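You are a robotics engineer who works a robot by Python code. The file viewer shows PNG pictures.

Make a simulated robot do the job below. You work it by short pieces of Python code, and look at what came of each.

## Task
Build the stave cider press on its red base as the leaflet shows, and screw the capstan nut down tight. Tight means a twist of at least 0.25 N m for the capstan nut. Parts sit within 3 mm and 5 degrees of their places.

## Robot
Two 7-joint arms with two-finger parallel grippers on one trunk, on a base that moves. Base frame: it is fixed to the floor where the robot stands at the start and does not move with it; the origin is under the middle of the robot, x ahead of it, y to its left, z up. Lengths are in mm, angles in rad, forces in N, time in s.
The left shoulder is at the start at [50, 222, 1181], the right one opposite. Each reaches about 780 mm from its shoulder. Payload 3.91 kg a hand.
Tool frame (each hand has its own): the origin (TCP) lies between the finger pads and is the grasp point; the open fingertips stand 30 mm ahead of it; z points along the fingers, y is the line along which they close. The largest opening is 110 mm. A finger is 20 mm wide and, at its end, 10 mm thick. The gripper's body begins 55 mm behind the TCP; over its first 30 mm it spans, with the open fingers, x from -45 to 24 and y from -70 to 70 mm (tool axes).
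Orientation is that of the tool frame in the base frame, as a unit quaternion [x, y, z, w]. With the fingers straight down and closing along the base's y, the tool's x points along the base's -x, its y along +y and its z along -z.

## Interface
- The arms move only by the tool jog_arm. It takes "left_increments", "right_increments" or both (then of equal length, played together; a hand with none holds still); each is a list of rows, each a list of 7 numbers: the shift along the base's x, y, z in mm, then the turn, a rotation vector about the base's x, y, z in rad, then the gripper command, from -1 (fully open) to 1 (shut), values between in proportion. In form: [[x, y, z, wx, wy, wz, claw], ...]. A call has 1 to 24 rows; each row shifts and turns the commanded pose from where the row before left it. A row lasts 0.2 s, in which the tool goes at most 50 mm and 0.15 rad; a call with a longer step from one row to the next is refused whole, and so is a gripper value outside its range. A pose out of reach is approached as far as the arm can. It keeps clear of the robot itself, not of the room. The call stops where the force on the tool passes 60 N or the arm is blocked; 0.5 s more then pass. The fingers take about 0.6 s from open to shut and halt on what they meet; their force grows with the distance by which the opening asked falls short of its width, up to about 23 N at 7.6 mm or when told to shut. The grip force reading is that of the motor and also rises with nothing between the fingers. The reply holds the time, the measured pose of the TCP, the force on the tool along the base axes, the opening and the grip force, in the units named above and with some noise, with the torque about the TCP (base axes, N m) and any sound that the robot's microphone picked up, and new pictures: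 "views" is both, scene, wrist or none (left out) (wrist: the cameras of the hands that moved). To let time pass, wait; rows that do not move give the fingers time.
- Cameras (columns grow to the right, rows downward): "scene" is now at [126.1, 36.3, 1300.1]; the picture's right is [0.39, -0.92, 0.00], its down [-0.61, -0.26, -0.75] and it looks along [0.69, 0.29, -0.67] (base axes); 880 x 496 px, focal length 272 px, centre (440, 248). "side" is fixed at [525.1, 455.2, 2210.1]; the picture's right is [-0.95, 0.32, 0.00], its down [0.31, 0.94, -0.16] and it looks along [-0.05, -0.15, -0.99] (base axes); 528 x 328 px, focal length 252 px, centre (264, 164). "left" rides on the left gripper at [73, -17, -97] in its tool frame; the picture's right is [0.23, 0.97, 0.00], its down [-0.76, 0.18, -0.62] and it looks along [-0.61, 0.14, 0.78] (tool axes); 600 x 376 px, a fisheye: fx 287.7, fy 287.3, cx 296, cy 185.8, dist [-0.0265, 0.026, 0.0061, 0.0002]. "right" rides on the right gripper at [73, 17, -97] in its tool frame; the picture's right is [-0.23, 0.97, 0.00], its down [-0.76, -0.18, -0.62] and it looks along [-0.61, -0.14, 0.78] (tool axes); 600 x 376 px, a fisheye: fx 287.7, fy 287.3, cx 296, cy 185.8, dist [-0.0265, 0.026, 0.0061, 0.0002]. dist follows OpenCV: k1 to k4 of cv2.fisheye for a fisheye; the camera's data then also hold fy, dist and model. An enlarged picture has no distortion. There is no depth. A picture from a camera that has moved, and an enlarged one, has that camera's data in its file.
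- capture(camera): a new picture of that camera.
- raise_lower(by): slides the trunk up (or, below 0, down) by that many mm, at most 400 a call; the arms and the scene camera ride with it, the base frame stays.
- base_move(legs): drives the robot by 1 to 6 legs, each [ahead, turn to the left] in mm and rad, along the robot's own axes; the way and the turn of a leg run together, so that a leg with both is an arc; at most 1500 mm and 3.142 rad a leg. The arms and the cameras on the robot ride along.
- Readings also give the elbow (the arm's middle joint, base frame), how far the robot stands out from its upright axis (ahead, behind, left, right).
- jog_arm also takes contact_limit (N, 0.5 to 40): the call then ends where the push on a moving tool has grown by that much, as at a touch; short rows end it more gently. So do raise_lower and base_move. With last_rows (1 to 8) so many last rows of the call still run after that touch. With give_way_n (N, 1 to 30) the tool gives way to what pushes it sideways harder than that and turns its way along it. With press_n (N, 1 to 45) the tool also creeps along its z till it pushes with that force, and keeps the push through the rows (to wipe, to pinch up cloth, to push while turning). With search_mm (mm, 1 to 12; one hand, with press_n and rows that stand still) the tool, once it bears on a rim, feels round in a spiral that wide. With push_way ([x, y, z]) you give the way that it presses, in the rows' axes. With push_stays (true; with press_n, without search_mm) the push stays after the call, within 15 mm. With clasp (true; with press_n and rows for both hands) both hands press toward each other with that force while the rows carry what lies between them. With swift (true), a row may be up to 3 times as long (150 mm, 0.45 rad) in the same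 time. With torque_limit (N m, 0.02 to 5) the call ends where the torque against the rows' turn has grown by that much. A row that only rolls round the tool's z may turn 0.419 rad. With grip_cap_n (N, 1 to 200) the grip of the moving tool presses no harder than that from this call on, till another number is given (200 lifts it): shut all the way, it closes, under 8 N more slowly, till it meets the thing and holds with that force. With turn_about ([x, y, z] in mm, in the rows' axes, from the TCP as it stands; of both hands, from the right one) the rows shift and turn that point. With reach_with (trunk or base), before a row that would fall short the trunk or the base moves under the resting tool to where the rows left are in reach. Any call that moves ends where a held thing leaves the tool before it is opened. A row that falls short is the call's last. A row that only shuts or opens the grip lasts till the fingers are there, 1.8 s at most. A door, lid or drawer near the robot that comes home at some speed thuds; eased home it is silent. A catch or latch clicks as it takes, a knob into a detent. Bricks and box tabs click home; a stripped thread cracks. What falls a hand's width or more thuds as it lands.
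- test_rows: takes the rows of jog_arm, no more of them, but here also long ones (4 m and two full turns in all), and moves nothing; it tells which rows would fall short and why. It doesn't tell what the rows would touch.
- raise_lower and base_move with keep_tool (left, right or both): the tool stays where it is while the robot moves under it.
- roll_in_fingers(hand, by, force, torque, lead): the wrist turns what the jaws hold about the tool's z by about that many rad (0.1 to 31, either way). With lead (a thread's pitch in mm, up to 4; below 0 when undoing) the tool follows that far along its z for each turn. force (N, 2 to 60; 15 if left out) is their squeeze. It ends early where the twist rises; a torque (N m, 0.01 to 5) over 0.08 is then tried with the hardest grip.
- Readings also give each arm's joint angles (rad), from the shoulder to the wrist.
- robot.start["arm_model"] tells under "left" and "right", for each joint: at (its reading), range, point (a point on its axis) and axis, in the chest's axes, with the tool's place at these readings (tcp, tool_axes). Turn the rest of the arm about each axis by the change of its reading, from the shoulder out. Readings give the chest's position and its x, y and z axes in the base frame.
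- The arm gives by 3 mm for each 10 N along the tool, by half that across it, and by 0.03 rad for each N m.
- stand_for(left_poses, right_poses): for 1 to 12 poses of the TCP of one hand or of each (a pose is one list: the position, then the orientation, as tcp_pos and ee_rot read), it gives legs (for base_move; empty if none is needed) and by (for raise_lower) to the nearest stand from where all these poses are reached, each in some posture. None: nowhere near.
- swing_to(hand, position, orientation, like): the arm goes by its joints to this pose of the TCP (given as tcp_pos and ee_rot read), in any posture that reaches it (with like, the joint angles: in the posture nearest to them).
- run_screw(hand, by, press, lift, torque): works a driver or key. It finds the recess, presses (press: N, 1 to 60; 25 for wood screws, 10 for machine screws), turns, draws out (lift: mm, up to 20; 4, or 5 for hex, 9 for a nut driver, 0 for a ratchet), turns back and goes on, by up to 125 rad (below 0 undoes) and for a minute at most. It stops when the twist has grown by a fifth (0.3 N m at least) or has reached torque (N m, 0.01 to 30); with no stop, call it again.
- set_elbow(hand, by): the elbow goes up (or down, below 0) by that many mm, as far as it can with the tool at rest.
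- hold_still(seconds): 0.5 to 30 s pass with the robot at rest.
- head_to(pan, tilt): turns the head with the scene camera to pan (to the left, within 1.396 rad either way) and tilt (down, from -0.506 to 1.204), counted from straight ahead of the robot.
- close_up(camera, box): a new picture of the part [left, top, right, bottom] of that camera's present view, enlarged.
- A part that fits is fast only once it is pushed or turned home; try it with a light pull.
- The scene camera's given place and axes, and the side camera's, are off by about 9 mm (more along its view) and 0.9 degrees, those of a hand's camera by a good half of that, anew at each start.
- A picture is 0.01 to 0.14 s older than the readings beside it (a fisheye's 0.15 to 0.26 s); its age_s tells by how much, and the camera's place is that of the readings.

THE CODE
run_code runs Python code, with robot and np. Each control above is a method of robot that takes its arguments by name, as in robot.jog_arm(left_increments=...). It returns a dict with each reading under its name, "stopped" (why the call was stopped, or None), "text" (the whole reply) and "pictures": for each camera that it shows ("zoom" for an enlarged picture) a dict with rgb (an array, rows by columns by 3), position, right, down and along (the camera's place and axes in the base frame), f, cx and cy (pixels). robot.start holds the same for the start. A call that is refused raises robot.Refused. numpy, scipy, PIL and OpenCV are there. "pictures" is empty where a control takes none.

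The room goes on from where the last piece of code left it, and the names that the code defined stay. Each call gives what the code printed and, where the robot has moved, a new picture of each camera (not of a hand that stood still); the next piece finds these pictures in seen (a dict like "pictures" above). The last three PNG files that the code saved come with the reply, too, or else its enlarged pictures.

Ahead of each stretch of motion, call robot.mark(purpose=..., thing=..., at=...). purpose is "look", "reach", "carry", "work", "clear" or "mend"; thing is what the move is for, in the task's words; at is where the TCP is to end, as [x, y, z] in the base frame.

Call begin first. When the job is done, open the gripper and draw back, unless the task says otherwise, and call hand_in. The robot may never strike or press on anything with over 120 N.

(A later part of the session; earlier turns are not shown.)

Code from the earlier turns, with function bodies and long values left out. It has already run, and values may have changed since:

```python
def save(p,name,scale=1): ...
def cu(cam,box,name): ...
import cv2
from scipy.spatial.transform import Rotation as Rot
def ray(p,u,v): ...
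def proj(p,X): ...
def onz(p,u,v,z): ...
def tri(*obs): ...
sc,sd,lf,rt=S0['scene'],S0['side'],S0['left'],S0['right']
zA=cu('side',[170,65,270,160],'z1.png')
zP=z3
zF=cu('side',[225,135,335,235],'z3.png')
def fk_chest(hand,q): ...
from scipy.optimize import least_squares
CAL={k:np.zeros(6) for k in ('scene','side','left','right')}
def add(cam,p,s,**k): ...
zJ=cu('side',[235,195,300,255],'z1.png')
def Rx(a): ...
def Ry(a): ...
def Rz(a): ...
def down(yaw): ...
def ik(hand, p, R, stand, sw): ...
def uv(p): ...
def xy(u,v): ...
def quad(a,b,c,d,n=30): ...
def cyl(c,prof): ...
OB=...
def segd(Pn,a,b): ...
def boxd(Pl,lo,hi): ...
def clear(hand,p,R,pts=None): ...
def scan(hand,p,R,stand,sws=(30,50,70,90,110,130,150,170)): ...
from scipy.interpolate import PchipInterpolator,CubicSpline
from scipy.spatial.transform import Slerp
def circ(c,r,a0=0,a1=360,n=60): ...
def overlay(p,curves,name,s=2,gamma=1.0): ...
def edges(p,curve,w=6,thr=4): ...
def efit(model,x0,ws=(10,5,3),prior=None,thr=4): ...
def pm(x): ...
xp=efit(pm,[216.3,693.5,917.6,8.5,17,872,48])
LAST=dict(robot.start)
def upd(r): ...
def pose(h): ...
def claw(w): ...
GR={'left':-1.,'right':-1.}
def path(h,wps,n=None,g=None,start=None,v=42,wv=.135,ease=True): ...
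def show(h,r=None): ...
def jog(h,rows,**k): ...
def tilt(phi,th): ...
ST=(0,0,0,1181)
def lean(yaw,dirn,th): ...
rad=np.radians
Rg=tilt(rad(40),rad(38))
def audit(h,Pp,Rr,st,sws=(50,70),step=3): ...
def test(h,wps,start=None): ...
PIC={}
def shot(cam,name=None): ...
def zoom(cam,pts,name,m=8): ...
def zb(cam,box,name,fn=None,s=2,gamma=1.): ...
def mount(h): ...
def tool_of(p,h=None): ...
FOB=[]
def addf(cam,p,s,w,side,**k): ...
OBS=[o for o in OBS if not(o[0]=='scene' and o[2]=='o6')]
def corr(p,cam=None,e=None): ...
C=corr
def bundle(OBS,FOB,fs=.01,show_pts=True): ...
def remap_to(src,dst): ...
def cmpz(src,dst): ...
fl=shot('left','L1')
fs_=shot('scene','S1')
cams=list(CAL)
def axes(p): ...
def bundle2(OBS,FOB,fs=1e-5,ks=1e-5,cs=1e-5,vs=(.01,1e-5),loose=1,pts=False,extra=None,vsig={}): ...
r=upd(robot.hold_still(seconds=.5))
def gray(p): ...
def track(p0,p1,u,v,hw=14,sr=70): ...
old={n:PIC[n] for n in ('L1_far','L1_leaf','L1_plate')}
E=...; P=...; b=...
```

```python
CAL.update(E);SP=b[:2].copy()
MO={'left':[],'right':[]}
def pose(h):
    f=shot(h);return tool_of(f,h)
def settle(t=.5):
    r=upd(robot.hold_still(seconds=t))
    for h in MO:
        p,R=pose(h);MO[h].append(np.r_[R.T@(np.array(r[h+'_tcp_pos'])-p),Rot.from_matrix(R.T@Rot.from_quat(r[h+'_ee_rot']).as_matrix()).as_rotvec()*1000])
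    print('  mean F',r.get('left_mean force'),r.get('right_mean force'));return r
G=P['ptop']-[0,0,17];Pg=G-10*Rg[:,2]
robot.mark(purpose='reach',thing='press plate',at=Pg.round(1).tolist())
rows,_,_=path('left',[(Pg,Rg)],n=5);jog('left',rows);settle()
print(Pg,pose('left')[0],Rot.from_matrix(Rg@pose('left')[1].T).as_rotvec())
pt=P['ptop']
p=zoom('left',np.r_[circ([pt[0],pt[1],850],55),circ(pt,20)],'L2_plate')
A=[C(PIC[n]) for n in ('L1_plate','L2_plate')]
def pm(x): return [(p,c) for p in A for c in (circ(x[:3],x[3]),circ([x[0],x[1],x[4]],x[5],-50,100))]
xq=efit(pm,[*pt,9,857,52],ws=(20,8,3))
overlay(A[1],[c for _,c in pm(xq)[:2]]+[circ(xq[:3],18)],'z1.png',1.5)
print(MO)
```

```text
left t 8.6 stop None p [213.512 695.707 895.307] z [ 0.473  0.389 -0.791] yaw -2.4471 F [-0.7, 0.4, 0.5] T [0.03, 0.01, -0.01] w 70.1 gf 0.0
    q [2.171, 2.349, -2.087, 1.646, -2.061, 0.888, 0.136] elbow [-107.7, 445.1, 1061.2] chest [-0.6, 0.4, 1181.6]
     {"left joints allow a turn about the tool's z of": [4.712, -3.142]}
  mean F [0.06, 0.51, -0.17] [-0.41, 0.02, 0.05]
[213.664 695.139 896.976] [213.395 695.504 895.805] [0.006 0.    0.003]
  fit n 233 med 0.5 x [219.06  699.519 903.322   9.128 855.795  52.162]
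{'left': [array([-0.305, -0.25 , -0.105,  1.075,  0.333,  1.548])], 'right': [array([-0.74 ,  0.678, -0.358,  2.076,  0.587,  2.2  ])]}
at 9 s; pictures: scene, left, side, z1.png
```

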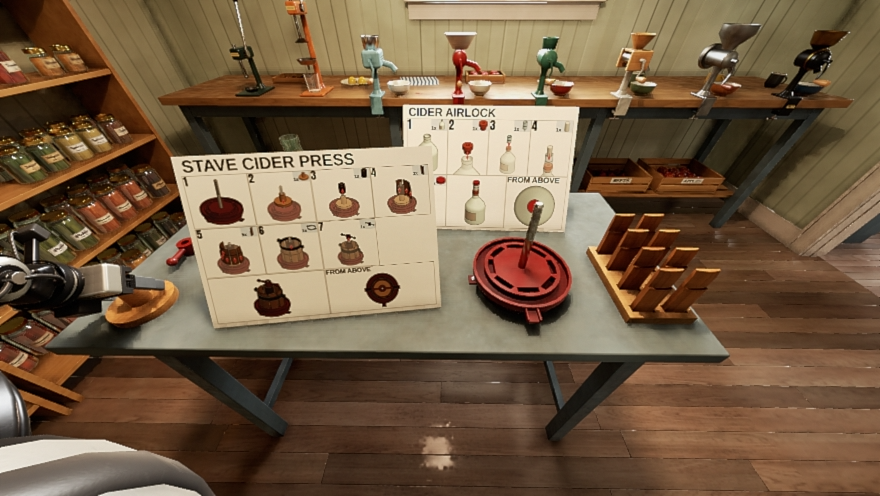

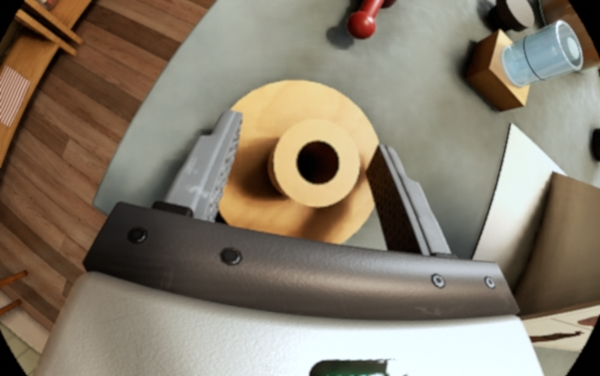

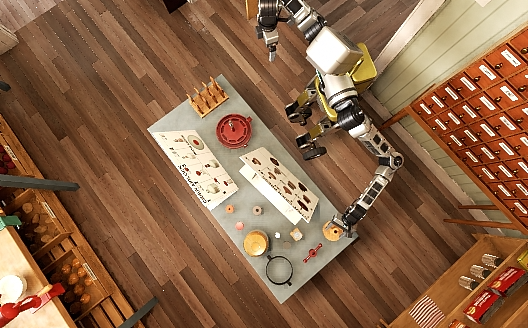

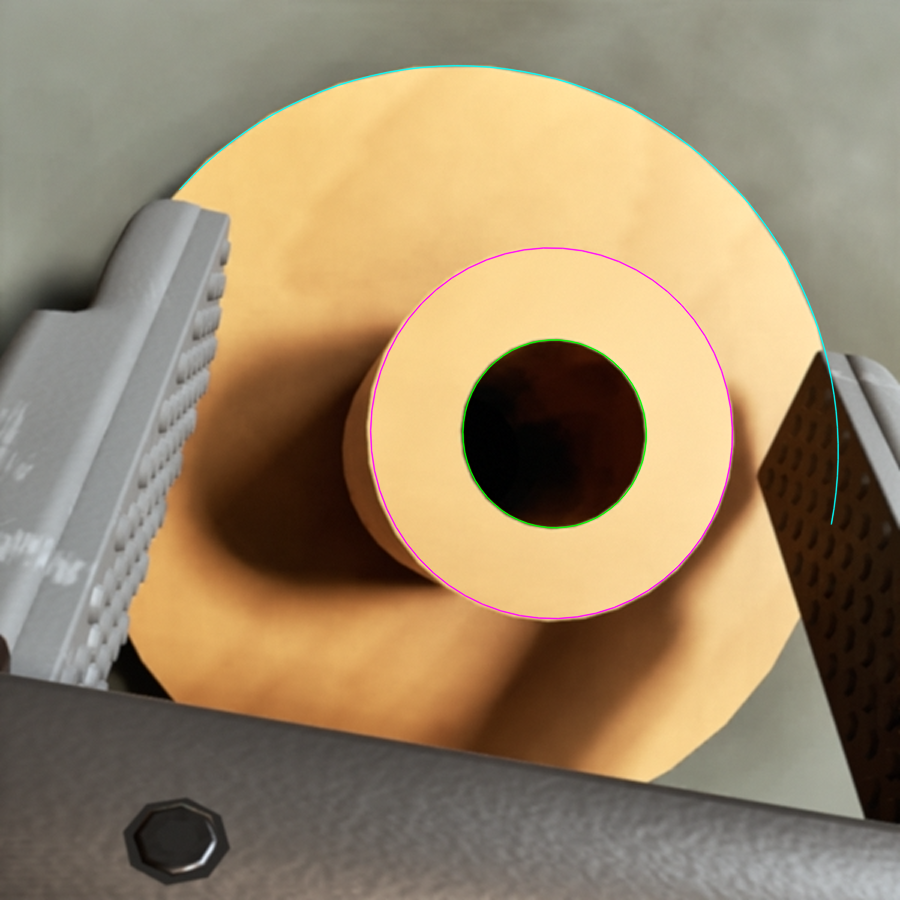

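```python
add('left',PIC['L2_plate'],1.5,ptop=(554,434))
zb('left',[330,0,400,60],'L2_ball');zb('left',[450,0,600,180],'L2_far')
def grip(h,w=None,n=1,**k):
    return jog(h,[[0,0,0,0,0,0,1. if w is None else claw(w)]]*n,**k)
grip('left');settle()
p0,R0=pose('left');HOLD=dict(R=R0.T.copy(),p=R0.T@(xq[:3]-p0));print(HOLD)
def with_phi(R,d): return Rz(d)@R
wps=[(p0+[-4,-2,45],R0),([190,630,1030],with_phi(R0,rad(-12))),([245,490,1120],with_phi(R0,rad(-30))),([340,350,1150],with_phi(R0,rad(-45))),([SP[0]-95,SP[1]+95,1122],with_phi(R0,rad(-60)))]
rows,Pp,Rr=path('left',wps)
print(len(rows),np.linalg.norm(rows[:,:3],axis=1).max())
audit('left',Pp,Rr,ST,(50,90),2)
print([round(np.linalg.norm(OB['leaf'][:,None]-circ(p+R@HOLD['p']-[0,0,62],52,n=20)[None],axis=2).min()) for p,R in zip(Pp,Rr)])
Rsn=wps[-1][1]
test('left',wps+[([SP[0]-6,SP[1]+2,1105],Rsn),([SP[0]-6,SP[1]+2,942],Rsn)])
```

```text
left t 9.6 stop None p [212.744 694.483 895.792] z [ 0.473  0.39  -0.79 ] yaw -2.4471 F [-0.1, -0.2, 0.0] T [0.04, 0.03, -0.01] w 34.0 gf 23.0
    q [2.171, 2.351, -2.087, 1.649, -2.061, 0.888, 0.136] elbow [-107.7, 445.1, 1061.2] chest [-0.7, 0.3, 1181.6]
     {'left_mean force': [0.4, -0.26, 0.14], 'right_mean force': [-0.22, -0.17, -0.19], "left joints allow a turn about the tool's z of": [4.712, -3.142]}
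  mean F [0.22, -0.05, 0.13] [0.11, -0.07, 0.21]
{'R': array([[ 0.606,  0.507,  0.613],
       [ 0.64 , -0.768,  0.003],
       [ 0.472,  0.39 , -0.79 ]]), 'p': array([11.027,  0.15 , -0.997])}
21 42.957541473137546
0 [213. 694. 896.] [-0.6   0.64  1.11  1.65 -2.25  1.16 -0.07] (80, 'leaf', 'body') [-1.22  0.89  1.06  1.65 -1.97  0.71  0.26] (80, 'leaf', 'body')
2 [209. 693. 940.] [-0.65  0.69  1.2   1.72 -2.2   1.26 -0.02] (84, 'leaf', 'fing') [-1.34  0.88  1.22  1.72 -1.9   0.78  0.26] (84, 'leaf', 'fing')
4 [ 193.  653. 1008.] [-0.78  0.69  1.41  1.9  -2.01  1.43 -0.08] (63, 'leaf', 'fing') [-1.52  0.76  1.49  1.9  -1.67  0.88  0.08] (63, 'leaf', 'fing')
6 [ 196.  596. 1060.] [-0.86  0.7   1.56  2.08 -1.83  1.56 -0.05] (67, 'leaf', 'fing') [-1.63  0.67  1.68  2.08 -1.5   0.95  0.01] (67, 'leaf', 'fing')
8 [ 225.  530. 1103.] [-0.88  0.81  1.63  2.23 -1.69  1.65  0.09] (87, 'leaf', 'fing') [-1.72  0.69  1.89  2.23 -1.38  1.01  0.07] (87, 'leaf', 'fing')
10 [ 260.  464. 1128.] [-0.81  0.97  1.6   2.34 -1.61  1.7   0.26] (78, 'leaf', 'fing') [-1.79  0.79  2.07  2.34 -1.33  1.05  0.19] (78, 'leaf', 'fing')
12 [ 306.  400. 1145.] [-0.45  1.18  1.24  2.39 -1.62  1.76  0.45] (72, 'leaf', 'fing') [-1.92  1.01  2.3   2.39 -1.37  1.11  0.4 ] (72, 'leaf', 'fing')
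14 [ 350.  333. 1150.] [ 0.38  1.21  0.37  2.39 -1.71  1.83  0.6 ] (63, 'leaf', 'fing') [-2.28  1.28  2.72  2.39 -1.46  1.17  0.61] (63, 'leaf', 'fing')
16 [ 389.  264. 1147.] [ 0.89  1.01 -0.21  2.36 -1.86  1.9   0.72] (57, 'leaf', 'fing') [ 2.63  1.36 -2.19  2.36 -1.6   1.26  0.82] (57, 'leaf', 'fing')
18 [ 425.  193. 1139.] [ 1.05  0.76 -0.49  2.27 -2.03  1.93  0.75] (51, 'leaf', 'fing') [ 1.97  1.11 -1.58  2.27 -1.73  1.32  0.94] (51, 'leaf', 'fing')
20 [ 454.  130. 1126.] [ 1.1   0.57 -0.64  2.15 -2.17  1.89  0.74] (46, 'leaf', 'fing') [ 1.81  0.87 -1.49  2.15 -1.84  1.33  0.99] (46, 'leaf', 'fing')
21 [ 459.  117. 1122.] [ 1.11  0.53 -0.67  2.12 -2.2   1.88  0.73] (48, 'leaf', 'fing') [ 1.79  0.83 -1.48  2.12 -1.86  1.33  1.  ] (48, 'leaf', 'fing')
[133, 129, 122, 107, 85, 68, 53, 41, 41, 50, 54, 55, 54, 52, 50, 49, 47, 46, 45, 43, 50, 56]
test: every row is in reach
at 10 s; pictures: scene, left, side, 074_zoom.png, 075_zoom.png
```

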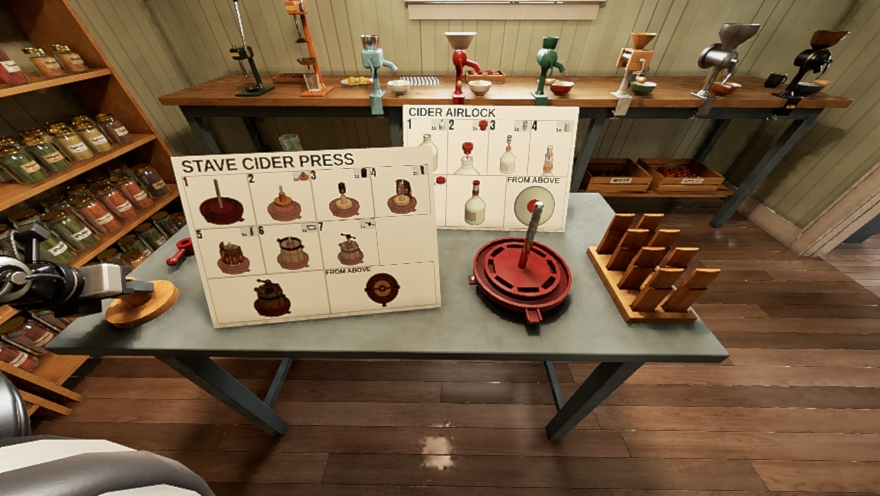

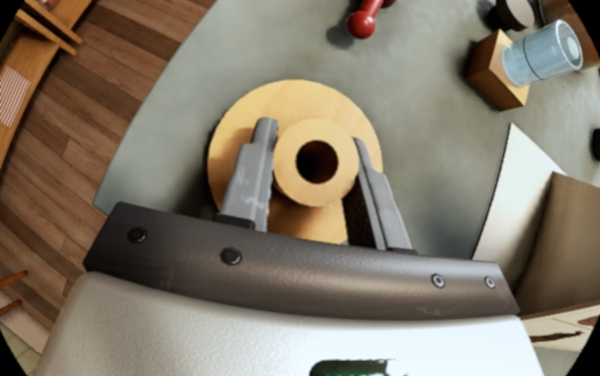

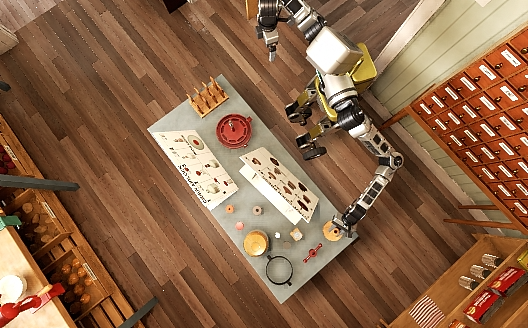

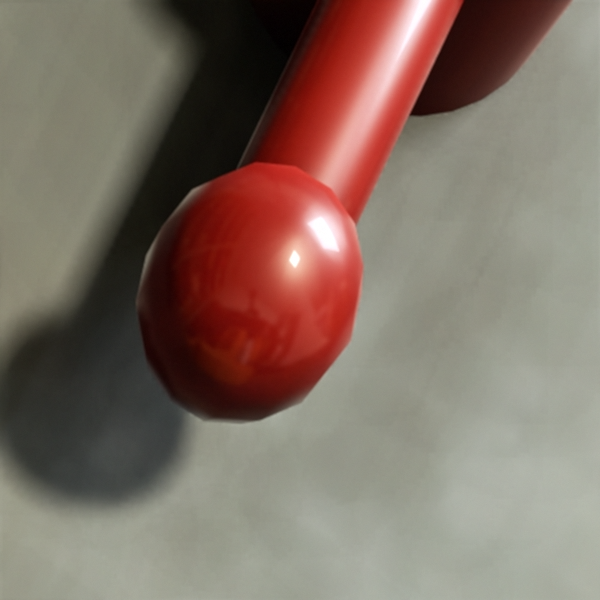

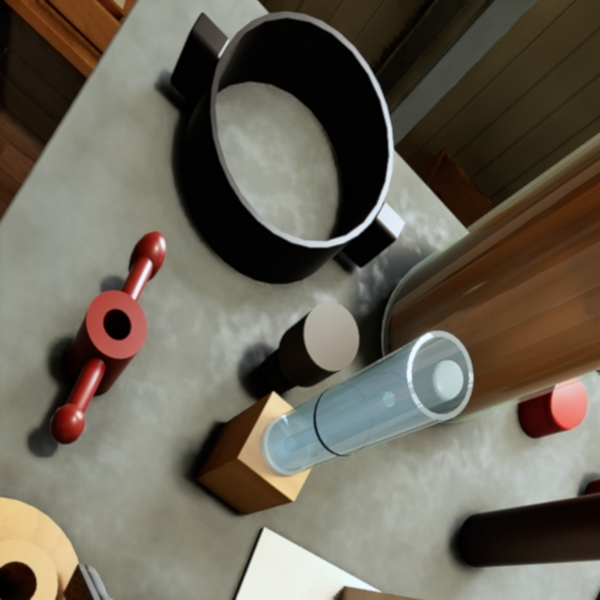

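```python
add('left',PIC['L2_far'],1,nut=(117,324),lug2a=(202.5,12.5),lug1a=(405.5,223),lug1b=(398,237.5),foot=(263.5,527))
def mkob():
    s_,F_=C(sc,'scene'),C(zF,'side')
    a=[tri((s_,171,157),(F_,357,289))[0],tri((s_,432,146),(F_,131,74))[0],tri((s_,441,307),(F_,207.5,38))[0],tri((s_,214,328),(F_,391.5,209))[0]]
    c=[tri((s_,402,105),(F_,18.5,234))[0],tri((s_,579,106),(C(sd,'side'),153,133))[0],tri((s_,564,232),(C(zA,'side'),178.5,225))[0],onz(F_,128.5,177.5,846)]
    bt=tri((s_,289,138),(C(zP,'side'),175,171))[0];lk=tri((C(PIC['L2_far']),440,375),(C(zJ,'side'),432,224))[0]
    print(np.round(a),np.round(c),bt,lk)
    OB.update(leaf=quad(*a),leaf2=quad(*c),bottle=cyl(bt,[(841,60),(960,60),(bt[2]-30,22),(bt[2],20)]),lock=cyl(lk,[(841,30),(lk[2],19)]))
mkob()
zoom('left',np.r_[circ([pt[0],pt[1],850],55),circ(pt,20)],'L3_plate')
wps=[(p0+[-4,-2,45],R0),([185,625,1030],with_phi(R0,rad(-12))),([245,490,1120],with_phi(R0,rad(-30))),([338,345,1150],with_phi(R0,rad(-45))),([SP[0]-105,SP[1]+75,1122],with_phi(R0,rad(-60)))]
rows,Pp,Rr=path('left',wps,n=24)
robot.mark(purpose='carry',thing='press plate',at=[SP[0]-6,SP[1]+2,942])
jog('left',rows);settle()
p=zoom('left',np.r_[circ([*SP,887],75),circ([*SP,1040],12)],'L4_base')
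def basecurves(b):
    a=b[3]-(np.arange(9)+.5)*np.pi/4
    return [np.c_[b[0]+b[4]*np.cos(a),b[1]+b[4]*np.sin(a),np.full(9,b[2])],circ([b[0],b[1],b[5]],4.7)]
overlay(C(p),basecurves(b),'z1.png',2)
p1,R1=pose('left');hp=p1+R1@HOLD['p']
p=zoom('left',np.r_[circ(hp-[0,0,50],55),circ(hp,20)],'L4_plate');overlay(C(p),[circ(hp,9.1),circ(hp-[0,0,47.5],52.1)],'z2.png',1.5)
```

```text
[[ 364.  591. 1107.]
 [ 562.  221. 1105.]
 [ 428.  149.  846.]
 [ 230.  519.  849.]] [[ 768.  384. 1106.]
 [ 904.  -12. 1107.]
 [ 762.  -62.  847.]
 [ 628.  333.  846.]] [ 619.451  623.726 1045.466] [408.821 656.258 926.619]
left t 11.3 stop stopped in row 5 (left hand): the held thing left the tool; the commanded pose is now the measured one p [ 189.649  653.112 1004.632] z [ 0.523  0.326 -0.787] yaw -2.5851 F [-0.2, 0.3, 0.9] T [-0.03, -0.03, 0.01] w 0.1 gf 18.4
    q [2.021, 2.433, -1.71, 1.902, -1.855, 1.162, 0.017] elbow [-139.7, 435.4, 1088.1] chest [-1.3, -0.5, 1181.4]
     {"left joints allow a turn about the tool's z of": [2.967, -3.316], 'stopped in row 5 (left hand)': 'the held thing left the tool; the commanded pose is now the measured one'}
  mean F [-0.04, 0.18, -0.33] [0.01, 0.25, -0.1]
at 12 s; pictures: scene, left, side, z1.png, z2.png
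```

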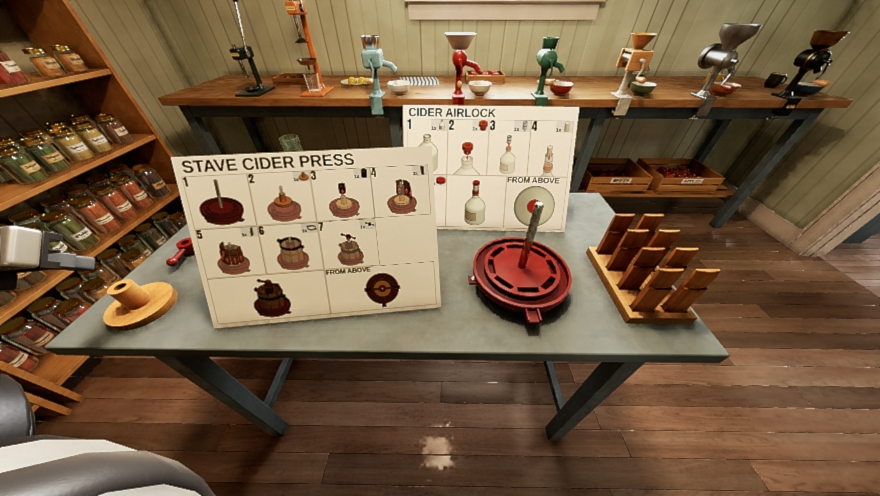

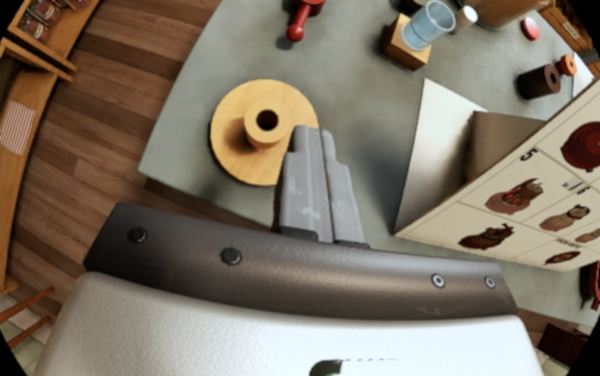

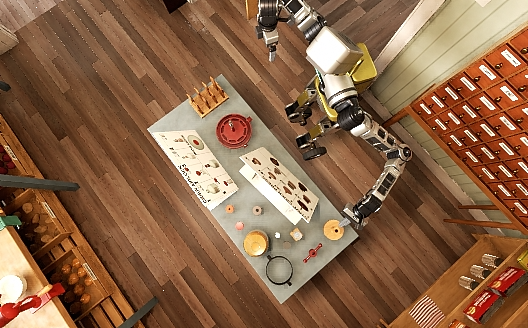

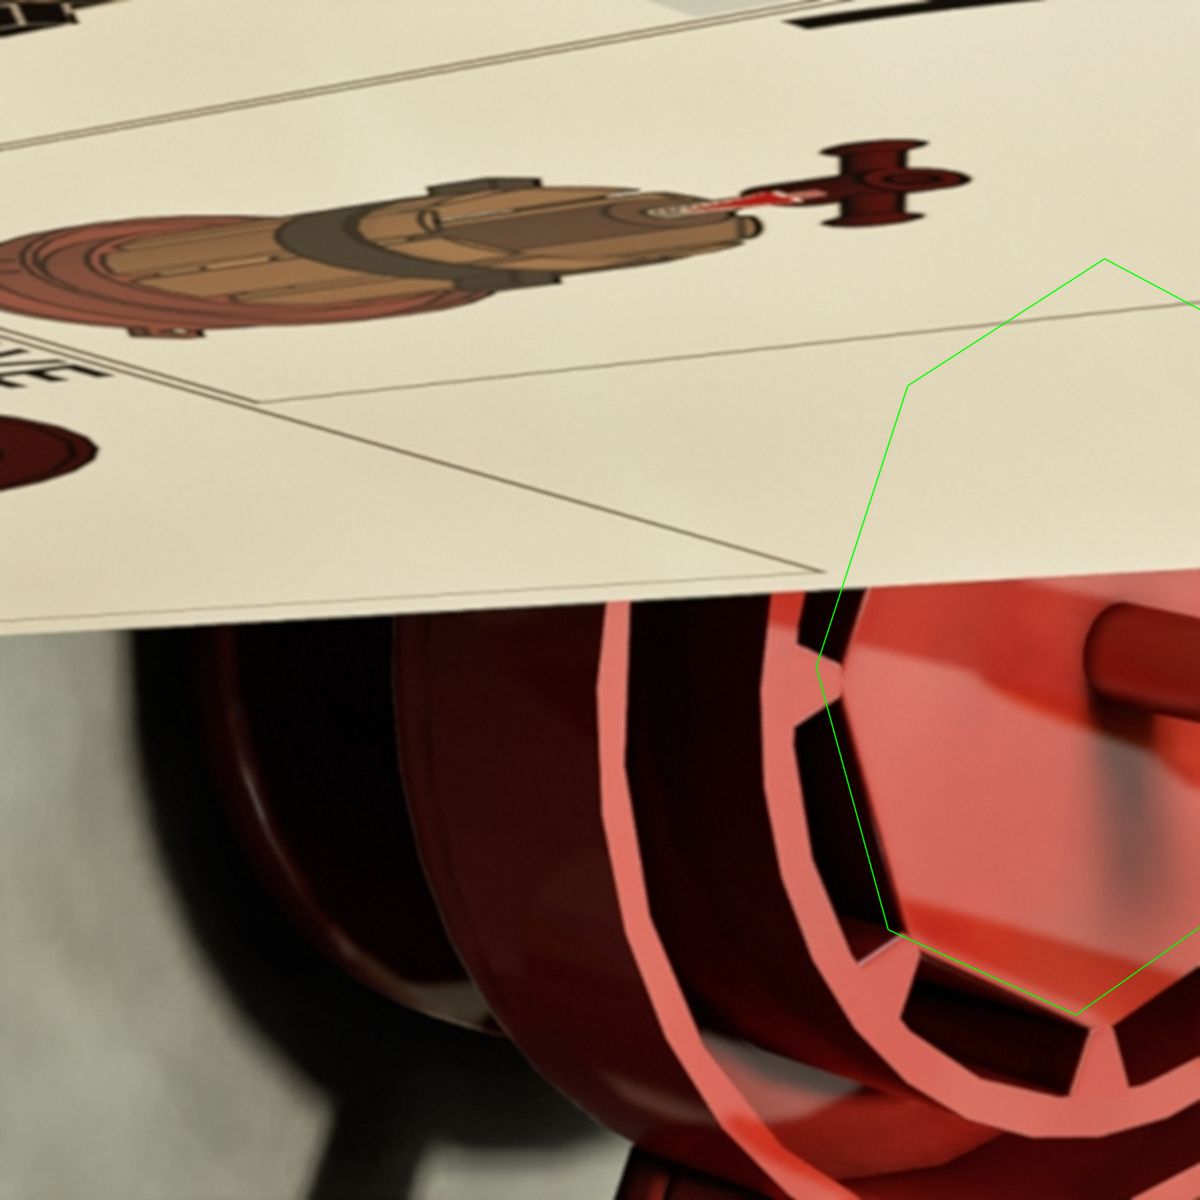

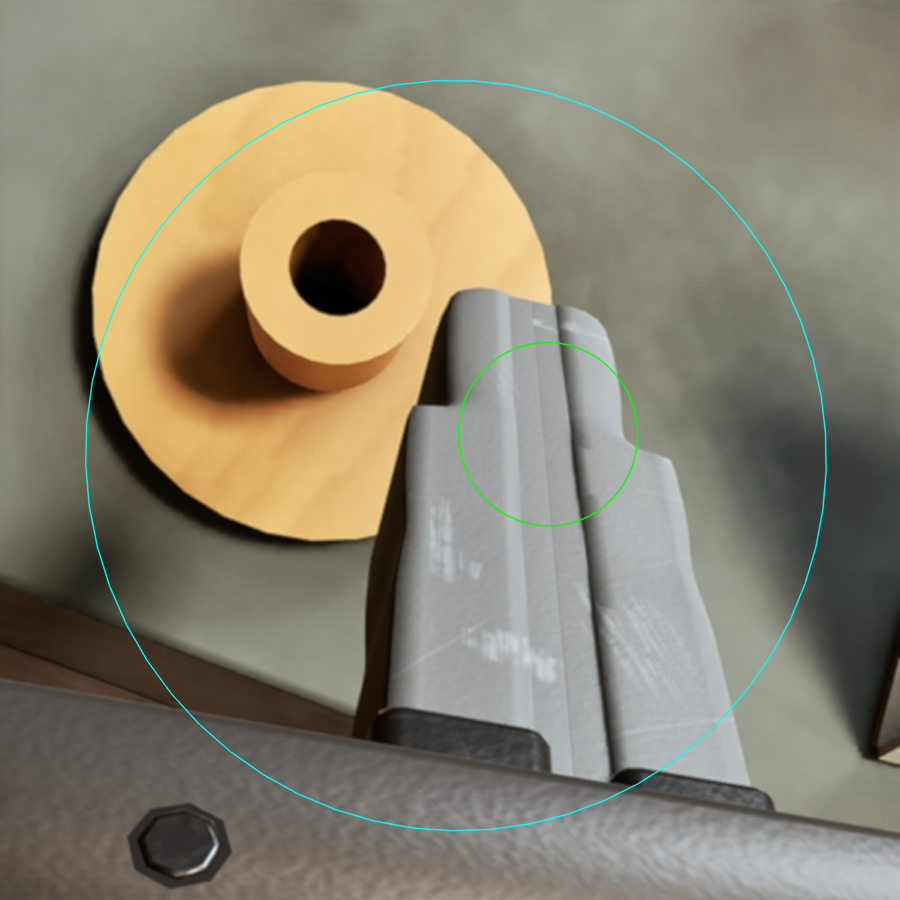

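```python
print(LAST['text']);print(rows[:6])
A=[C(PIC['L4_plate'])]
c0=onz(A[0],338/1.5,267/1.5,903.3)
xq2=efit(lambda x:pm([x[0],x[1],*xq[2:]]),c0[:2])
print('shift',xq2-xq[:2])
overlay(PIC['L3_plate'],[],'z1.png',1.5)
zb('scene',[90,255,200,340],'S2_plate','z2.png',1.2)
zb('side',[310,215,358,247],'T_pl3','z3.png',2)
```

```text
t: 11.9
left_tcp_pos: [189.0, 652.4, 1005.0]
left_ee_rot: [0.909, 0.26, 0.314, -0.089]
left_contact_force: [0.2, 0.1, -0.4]
left_mean force: [-0.04, 0.18, -0.33]
left_ft_torque: [0.02, -0.02, 0.01]
left_gripper_width: 0.1
left_finger_force: 18.3
left_joint angles: [2.021, 2.431, -1.71, 1.902, -1.854, 1.164, 0.016]
left_elbow: [-142.2, 429.1, 1087.5]
right_tcp_pos: [308.8, -146.6, 1306.0]
right_ee_rot: [0.001, 1.0, -0.001, 0.0]
right_contact_force: [0.3, 0.3, -0.3]
right_mean force: [0.01, 0.25, -0.1]
right_ft_torque: [-0.04, -0.03, -0.01]
right_gripper_width: 110.2
right_finger_force: 0.0
right_joint angles: [2.37, 0.653, -1.457, 1.712, -0.792, 2.011, -1.861]
right_elbow: [222.6, -387.8, 1362.5]
trunk travel left (down, up): [-423.0, 59.0]
robot x, y, heading: [-1.0, -3.0, -0.005]
stands out: [353.0, 293.0, 693.0, 451.0]
chest position: [-1.2, -0.1, 1181.4]
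chest axes: [[1.0, 0.0, 0.0], [0.0, 1.0, 0.0], [0.0, 0.0, 1.0]]
head pan, tilt: [0.4, 0.728]
[[ -0.798  -0.186  12.906   0.      0.      0.      1.   ]
 [ -2.46   -1.352  26.155   0.      0.      0.      1.   ]
 [ -6.358  -8.646  30.87    0.      0.     -0.053   1.   ]
 [ -9.791 -21.848  28.583  -0.      0.     -0.064   1.   ]
 [ -7.389 -26.588  25.654   0.      0.     -0.064   1.   ]
 [  0.392 -24.489  22.681   0.     -0.     -0.064   1.   ]]
  fit n 120 med 0.25 x [214.575 695.811]
shift [-4.485 -3.708]
at 12 s; pictures: z1.png, z2.png, z3.png
```

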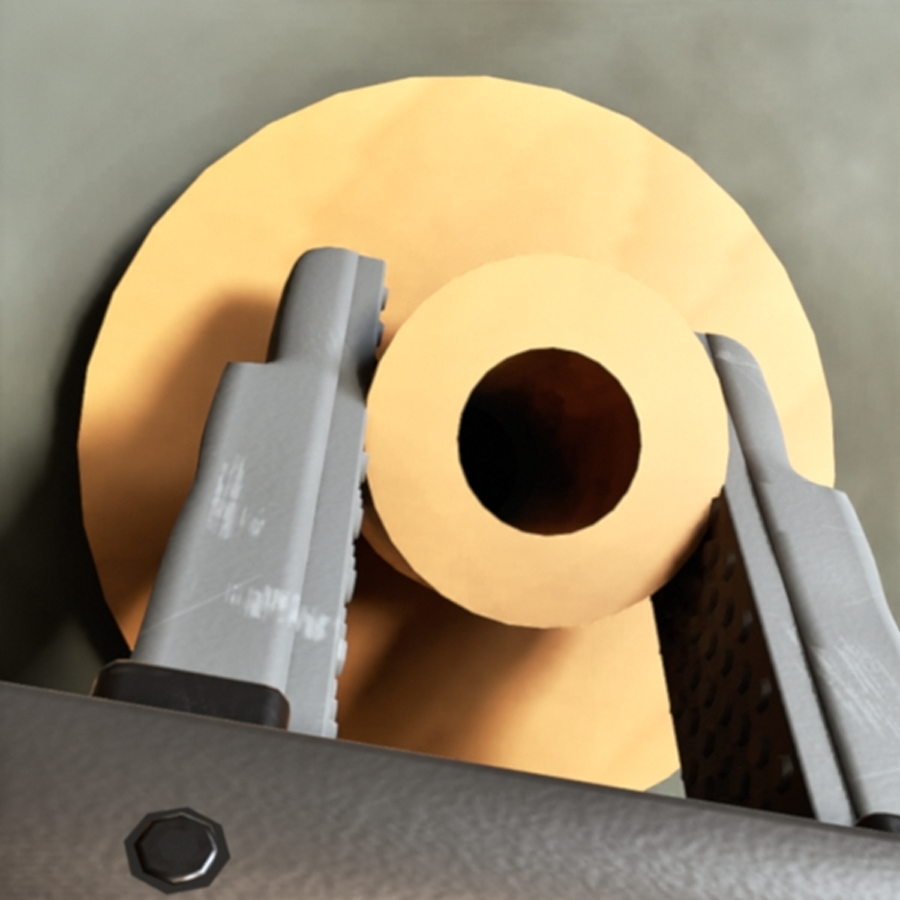

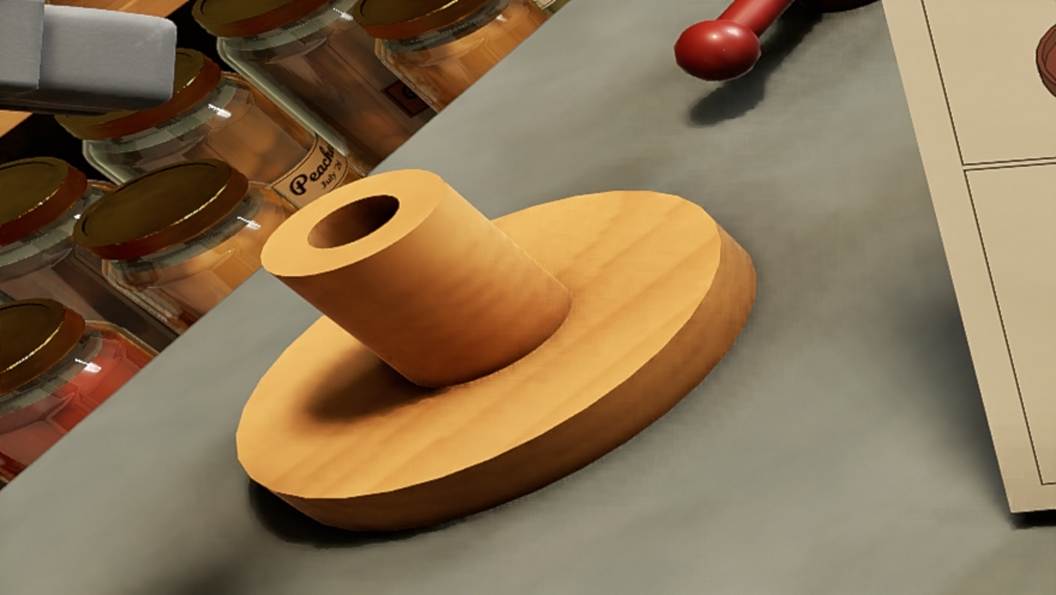

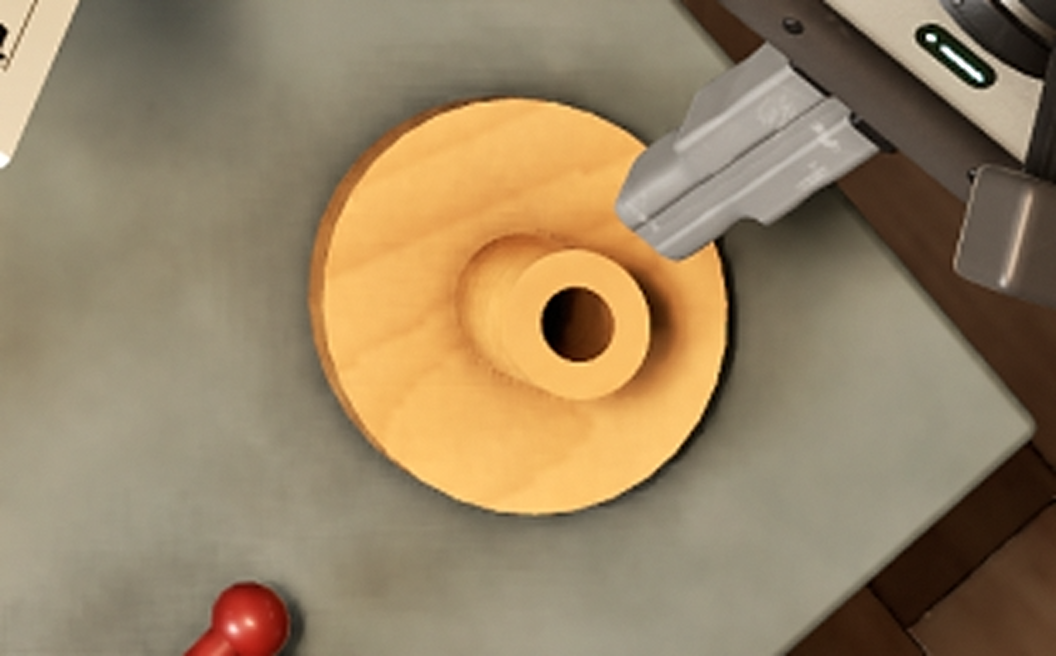

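```python
zb('left',[270,110,350,190],'L4_f')
top=np.array([*xq2,903.8])
Rg=tilt(rad(34),rad(42));G=top-[0,0,20];Pg=G-7*Rg[:,2]
print('lowest corner',(Pg+Rg@[-10,0,30])[2])
robot.mark(purpose='mend',thing='press plate',at=Pg.round(1).tolist())
rows,Pp,Rr=path('left',[(Pg-70*Rg[:,2],Rg),(Pg,Rg)],n=10,g=claw(62))
print([clear('left',p,R) for p,R in zip(Pp,Rr)][::3])
jog('left',rows);settle()
print(Pg,pose('left')[0])
p=zoom('left',np.r_[circ([*xq2,850],55),circ(top,20)],'L5_plate')
A=[C(PIC[n]) for n in ('L4_plate','L5_plate')]
xq3=efit(pm,[*top,9.1,856,52],ws=(20,8,3))
overlay(A[1],[c for _,c in pm(xq3)[:2]]+[circ(xq3[:3],18)],'z1.png',1.5)
p0,R0=pose('left');print(R0.T@(xq3[:3]-p0))
```

```text
lowest corner 860.0163629504314
[(67, 'leaf', 'fing'), (78, 'leaf', 'fing'), (87, 'leaf', 'fing'), (85, 'leaf', 'fing')]
left t 14.3 stop None p [208.735 692.494 888.289] z [ 0.55   0.376 -0.745] yaw -2.5449 F [-0.7, -0.5, -0.8] T [0.01, -0.01, 0.0] w 62.0 gf 0.0
    q [1.958, 2.306, -2.117, 1.625, -1.871, 0.611, 0.03] elbow [-117.0, 451.7, 1099.9] chest [-1.2, -0.1, 1181.2]
     {"left joints allow a turn about the tool's z of": [4.538, -3.142]}
  mean F [-0.03, -0.1, -0.19] [0.02, -0.27, 0.2]
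[210.692 693.192 889.002] [208.752 692.241 888.388]
  fit n 205 med 0.93 x [213.49  694.07  900.241   9.388 848.685  54.804]
[11.593  1.116 -5.537]
at 15 s; pictures: scene, left, side, z1.png
```

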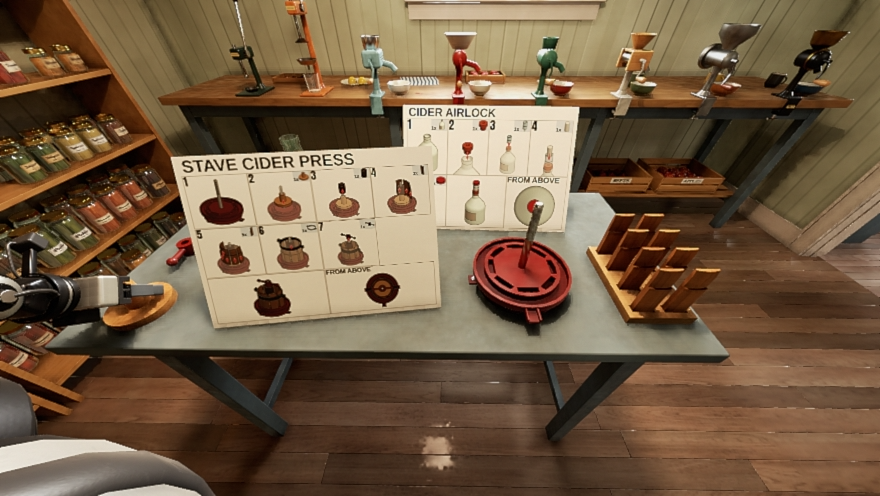

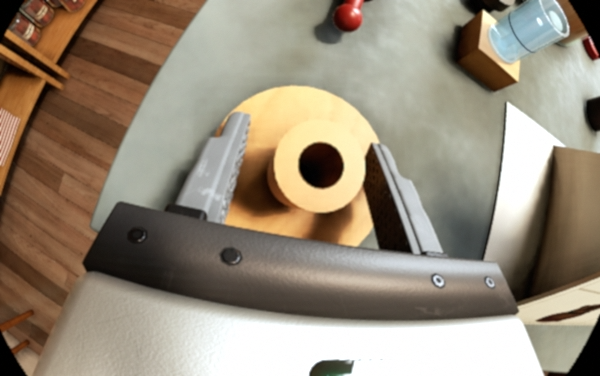

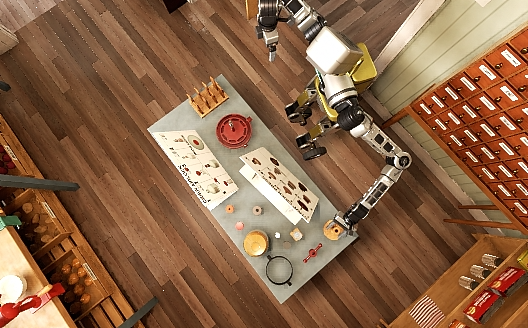

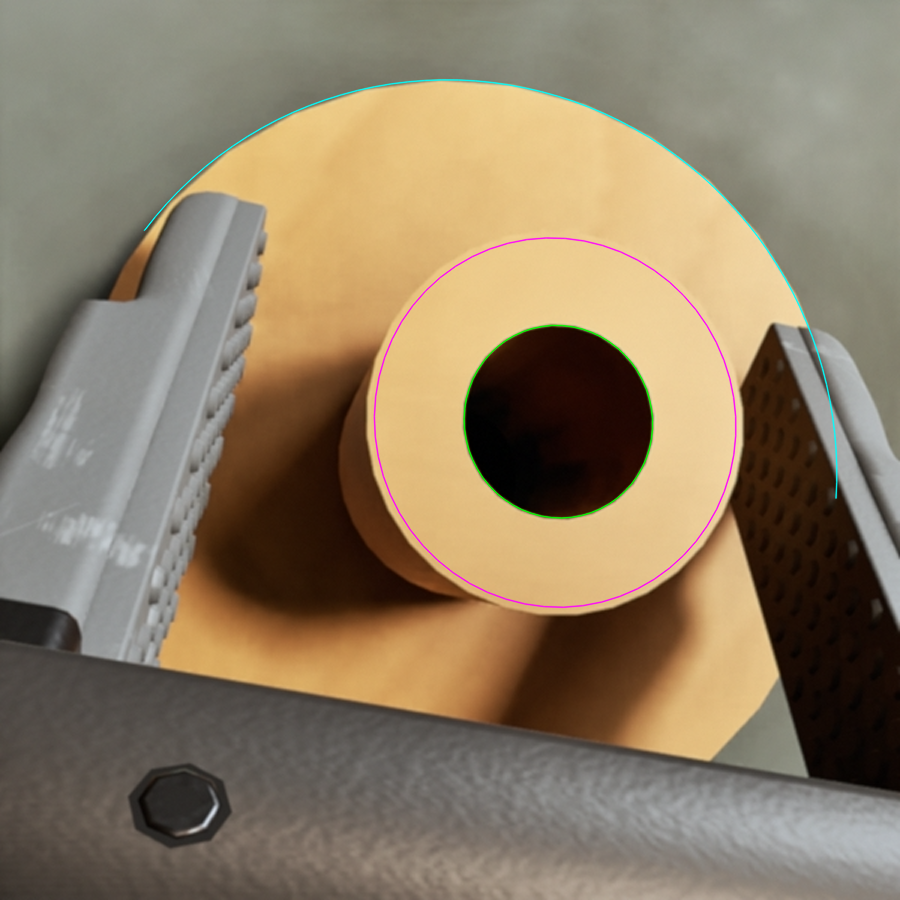

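```python
grip('left')
p0,R0=pose('left')
robot.mark(purpose='carry',thing='press plate',at=[SP[0]-6,SP[1]+2,935])
jog('left',[[0,0,d,0,0,0,1] for d in (1,2,3,4,5,5,5)]);settle(.6)
p1,R1=pose('left')
def fit_plate(name,x0):
    p1,R1=pose('left');hp=p1+R1@x0[:3]
    p=C(zoom('left',np.r_[circ(hp-[0,0,50],55),circ(hp,20)],name))
    def m(x):
        c=p1+R1@x[:3];Rt=R1@Ry(x[3])@Rx(x[4])@np.diag([1,-1,-1])
        return [(p,c+circ([0,0,0],9.0)@Rt.T),(p,c+circ([0,0,-47],51.5,-28,45)@Rt.T)]
    x=efit(m,x0,ws=(25,8,3));overlay(p,[c for _,c in m(x)],'z1.png',1.5)
    print('axis',R1@Ry(x[3])@Rx(x[4])@[0,0,-1],'top',p1+R1@x[:3]);return x
xh=fit_plate('L6_plate',np.array([14,0,-9.4,-rad(42),0]))
zb('scene',[70,235,200,340],'S3_plate','z2.png',1.2)
```

```text
left t 15.7 stop None p [209.364 693.638 887.875] z [ 0.552  0.375 -0.745] yaw -2.5488 F [-0.3, -0.8, 0.5] T [0.02, 0.0, 0.02] w 34.9 gf 23.4
    q [1.957, 2.307, -2.117, 1.628, -1.874, 0.611, 0.033] elbow [-117.0, 451.7, 1099.9] chest [-1.2, -0.1, 1181.2]
     {'left_mean force': [0.27, -0.41, 0.17], 'right_mean force': [0.22, -0.41, -0.02], "left joints allow a turn about the tool's z of": [4.538, -3.142]}
left t 17.5 stop None p [209.053 693.183 913.492] z [ 0.552  0.375 -0.745] yaw -2.5477 F [0.7, 0.6, -1.4] T [-0.05, 0.01, -0.03] w 34.9 gf 23.3
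    q [1.929, 2.314, -2.032, 1.669, -1.859, 0.679, 0.04] elbow [-124.3, 453.2, 1105.9] chest [-1.2, -0.0, 1181.1]
     {"left joints allow a turn about the tool's z of": [3.142, -3.142]}
  mean F [-0.12, 0.23, -1.28] [-0.33, -0.25, -0.25]
  fit n 120 med 0.24 x [14.097 -0.367 -9.305 -0.732 -0.004]
axis [0.001 0.001 1.   ] top [212.433 695.951 929.923]
at 18 s; pictures: scene, left, side, z1.png, z2.png
```

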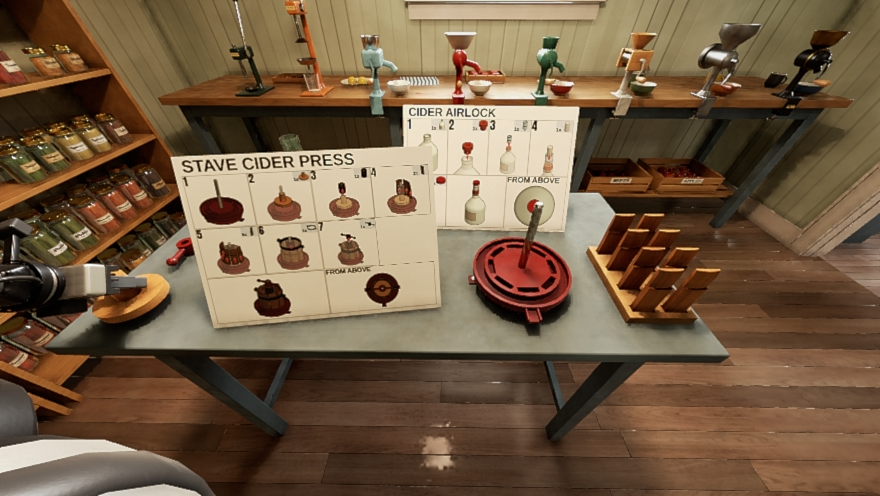

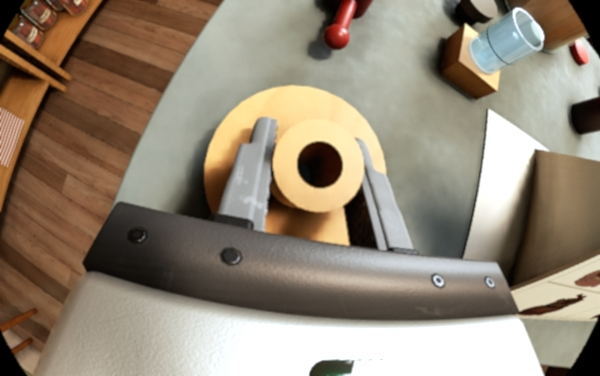

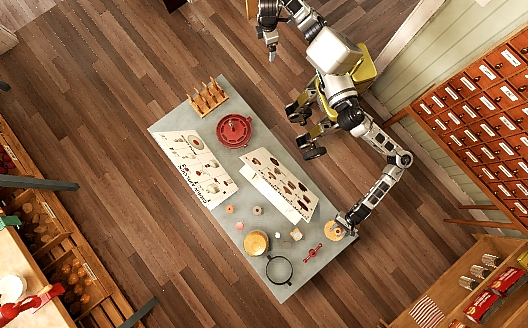

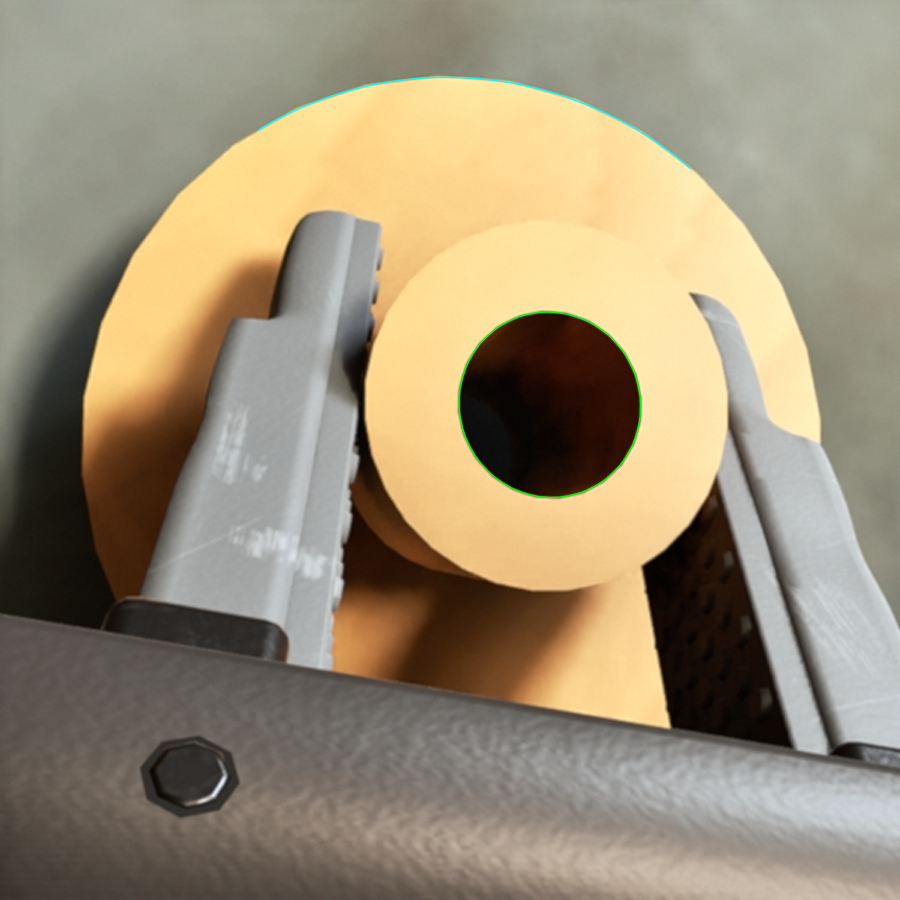

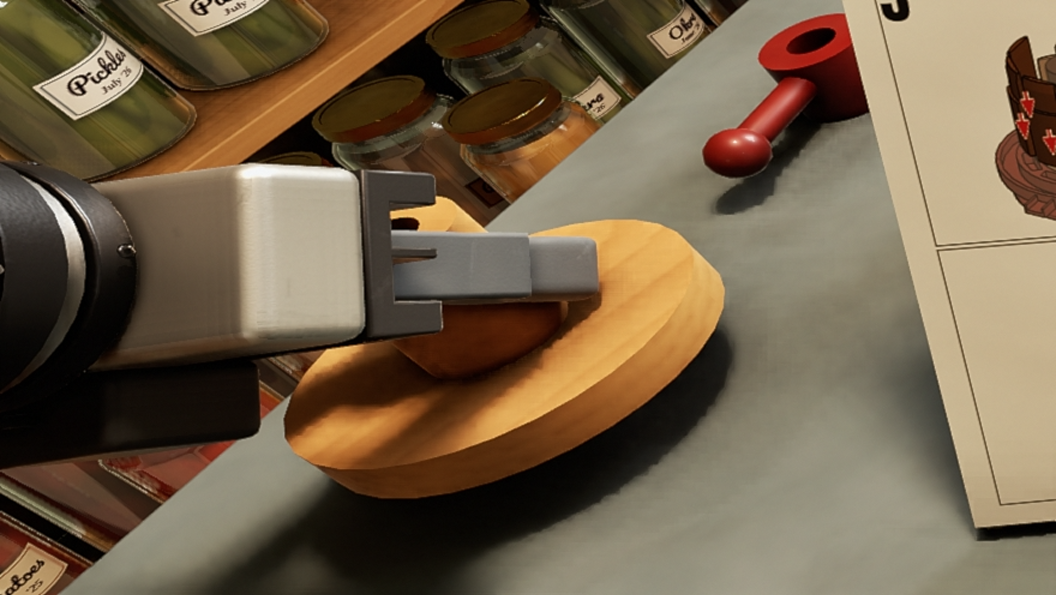

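```python
def path(h,wps,n=None,g=None,start=None,v=42,wv=.135,ease=True):
    p0,R0=start or pose(h)
    Ps=np.array([p0]+[w[0] for w in wps],float);Rs=Rot.from_matrix([R0]+[w[1] for w in wps])
    d=np.maximum(np.linalg.norm(np.diff(Ps,axis=0),axis=1)/v,(Rs[1:]*Rs[:-1].inv()).magnitude()/wv)+1e-6
    T=np.r_[0,np.cumsum(d)]
    if n is None: n=max(2,int(np.ceil(T[-1]+(3 if ease else 0))))
    wt=np.ones(n)
    if ease and n>=7: wt[[0,-1]]=.2;wt[[1,-2]]=.5;wt[[2,-3]]=.8
    elif ease and n>=5: wt[[0,-1]]=.35;wt[[1,-2]]=.75
    elif ease and n>=3: wt[[0,-1]]=.5
    t=np.clip(np.r_[0,np.cumsum(wt)]/wt.sum()*T[-1],0,T[-1])
    Pp=PchipInterpolator(T,Ps)(t);Rr=Slerp(T,Rs)(t)
    g1=GR[h] if g is None else g
    rows=np.c_[np.diff(Pp,axis=0),(Rr[1:]*Rr[:-1].inv()).as_rotvec(),np.full(n,g1)]
    return rows,Pp,Rr.as_matrix()
p0,R0=pose('left')
Rsn=with_phi(R0,rad(-54))
wps=[([188,630,1025],with_phi(R0,rad(-8))),([245,490,1120],with_phi(R0,rad(-26))),([342,345,1150],with_phi(R0,rad(-40))),([SP[0]-105,SP[1]+75,1118],Rsn)]
rows,Pp,Rr=path('left',wps,v=26)
print(len(rows),[round(np.linalg.norm(OB['leaf'][:,None]-circ(p+R@xh[:3]-[0,0,62],52,n=20)[None],axis=2).min()) for p,R in zip(Pp,Rr)])
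test('left',wps)
jog('left',rows);settle()
xh=fit_plate('L7_plate',xh)
p=zoom('left',np.r_[circ([*SP,887],75),circ([*SP,1040],12)],'L7_base')
overlay(C(p),basecurves(b),'z2.png',2)
```

```text
33 [120, 118, 113, 106, 96, 88, 81, 75, 69, 62, 57, 57, 59, 65, 69, 71, 72, 72, 71, 70, 69, 69, 69, 69, 70, 70, 70, 71, 72, 72, 74, 80, 83, 85]
test: every row is in reach
left t 25.6 stop None p [ 450.541   96.145 1117.434] z [ 0.63  -0.222 -0.744] yaw 2.7944 F [-0.6, -0.8, -0.9] T [0.0, -0.02, -0.03] w 34.9 gf 22.9
    q [1.541, 0.752, -1.244, 2.194, -2.056, 1.48, 1.052] elbow [281.6, 410.9, 1182.3] chest [-0.7, -0.8, 1182.2]
     {"left joints allow a turn about the tool's z of": [4.189, -2.269]}
  mean F [-0.07, 0.09, -1.23] [0.09, -0.03, -0.22]
  fit n 120 med 0.25 x [14.18  -0.402 -9.416 -0.732 -0.004]
axis [-0.    -0.002  1.   ] top [ 454.518   95.281 1134.331]
at 26 s; pictures: scene, left, side, z1.png, z2.png
```

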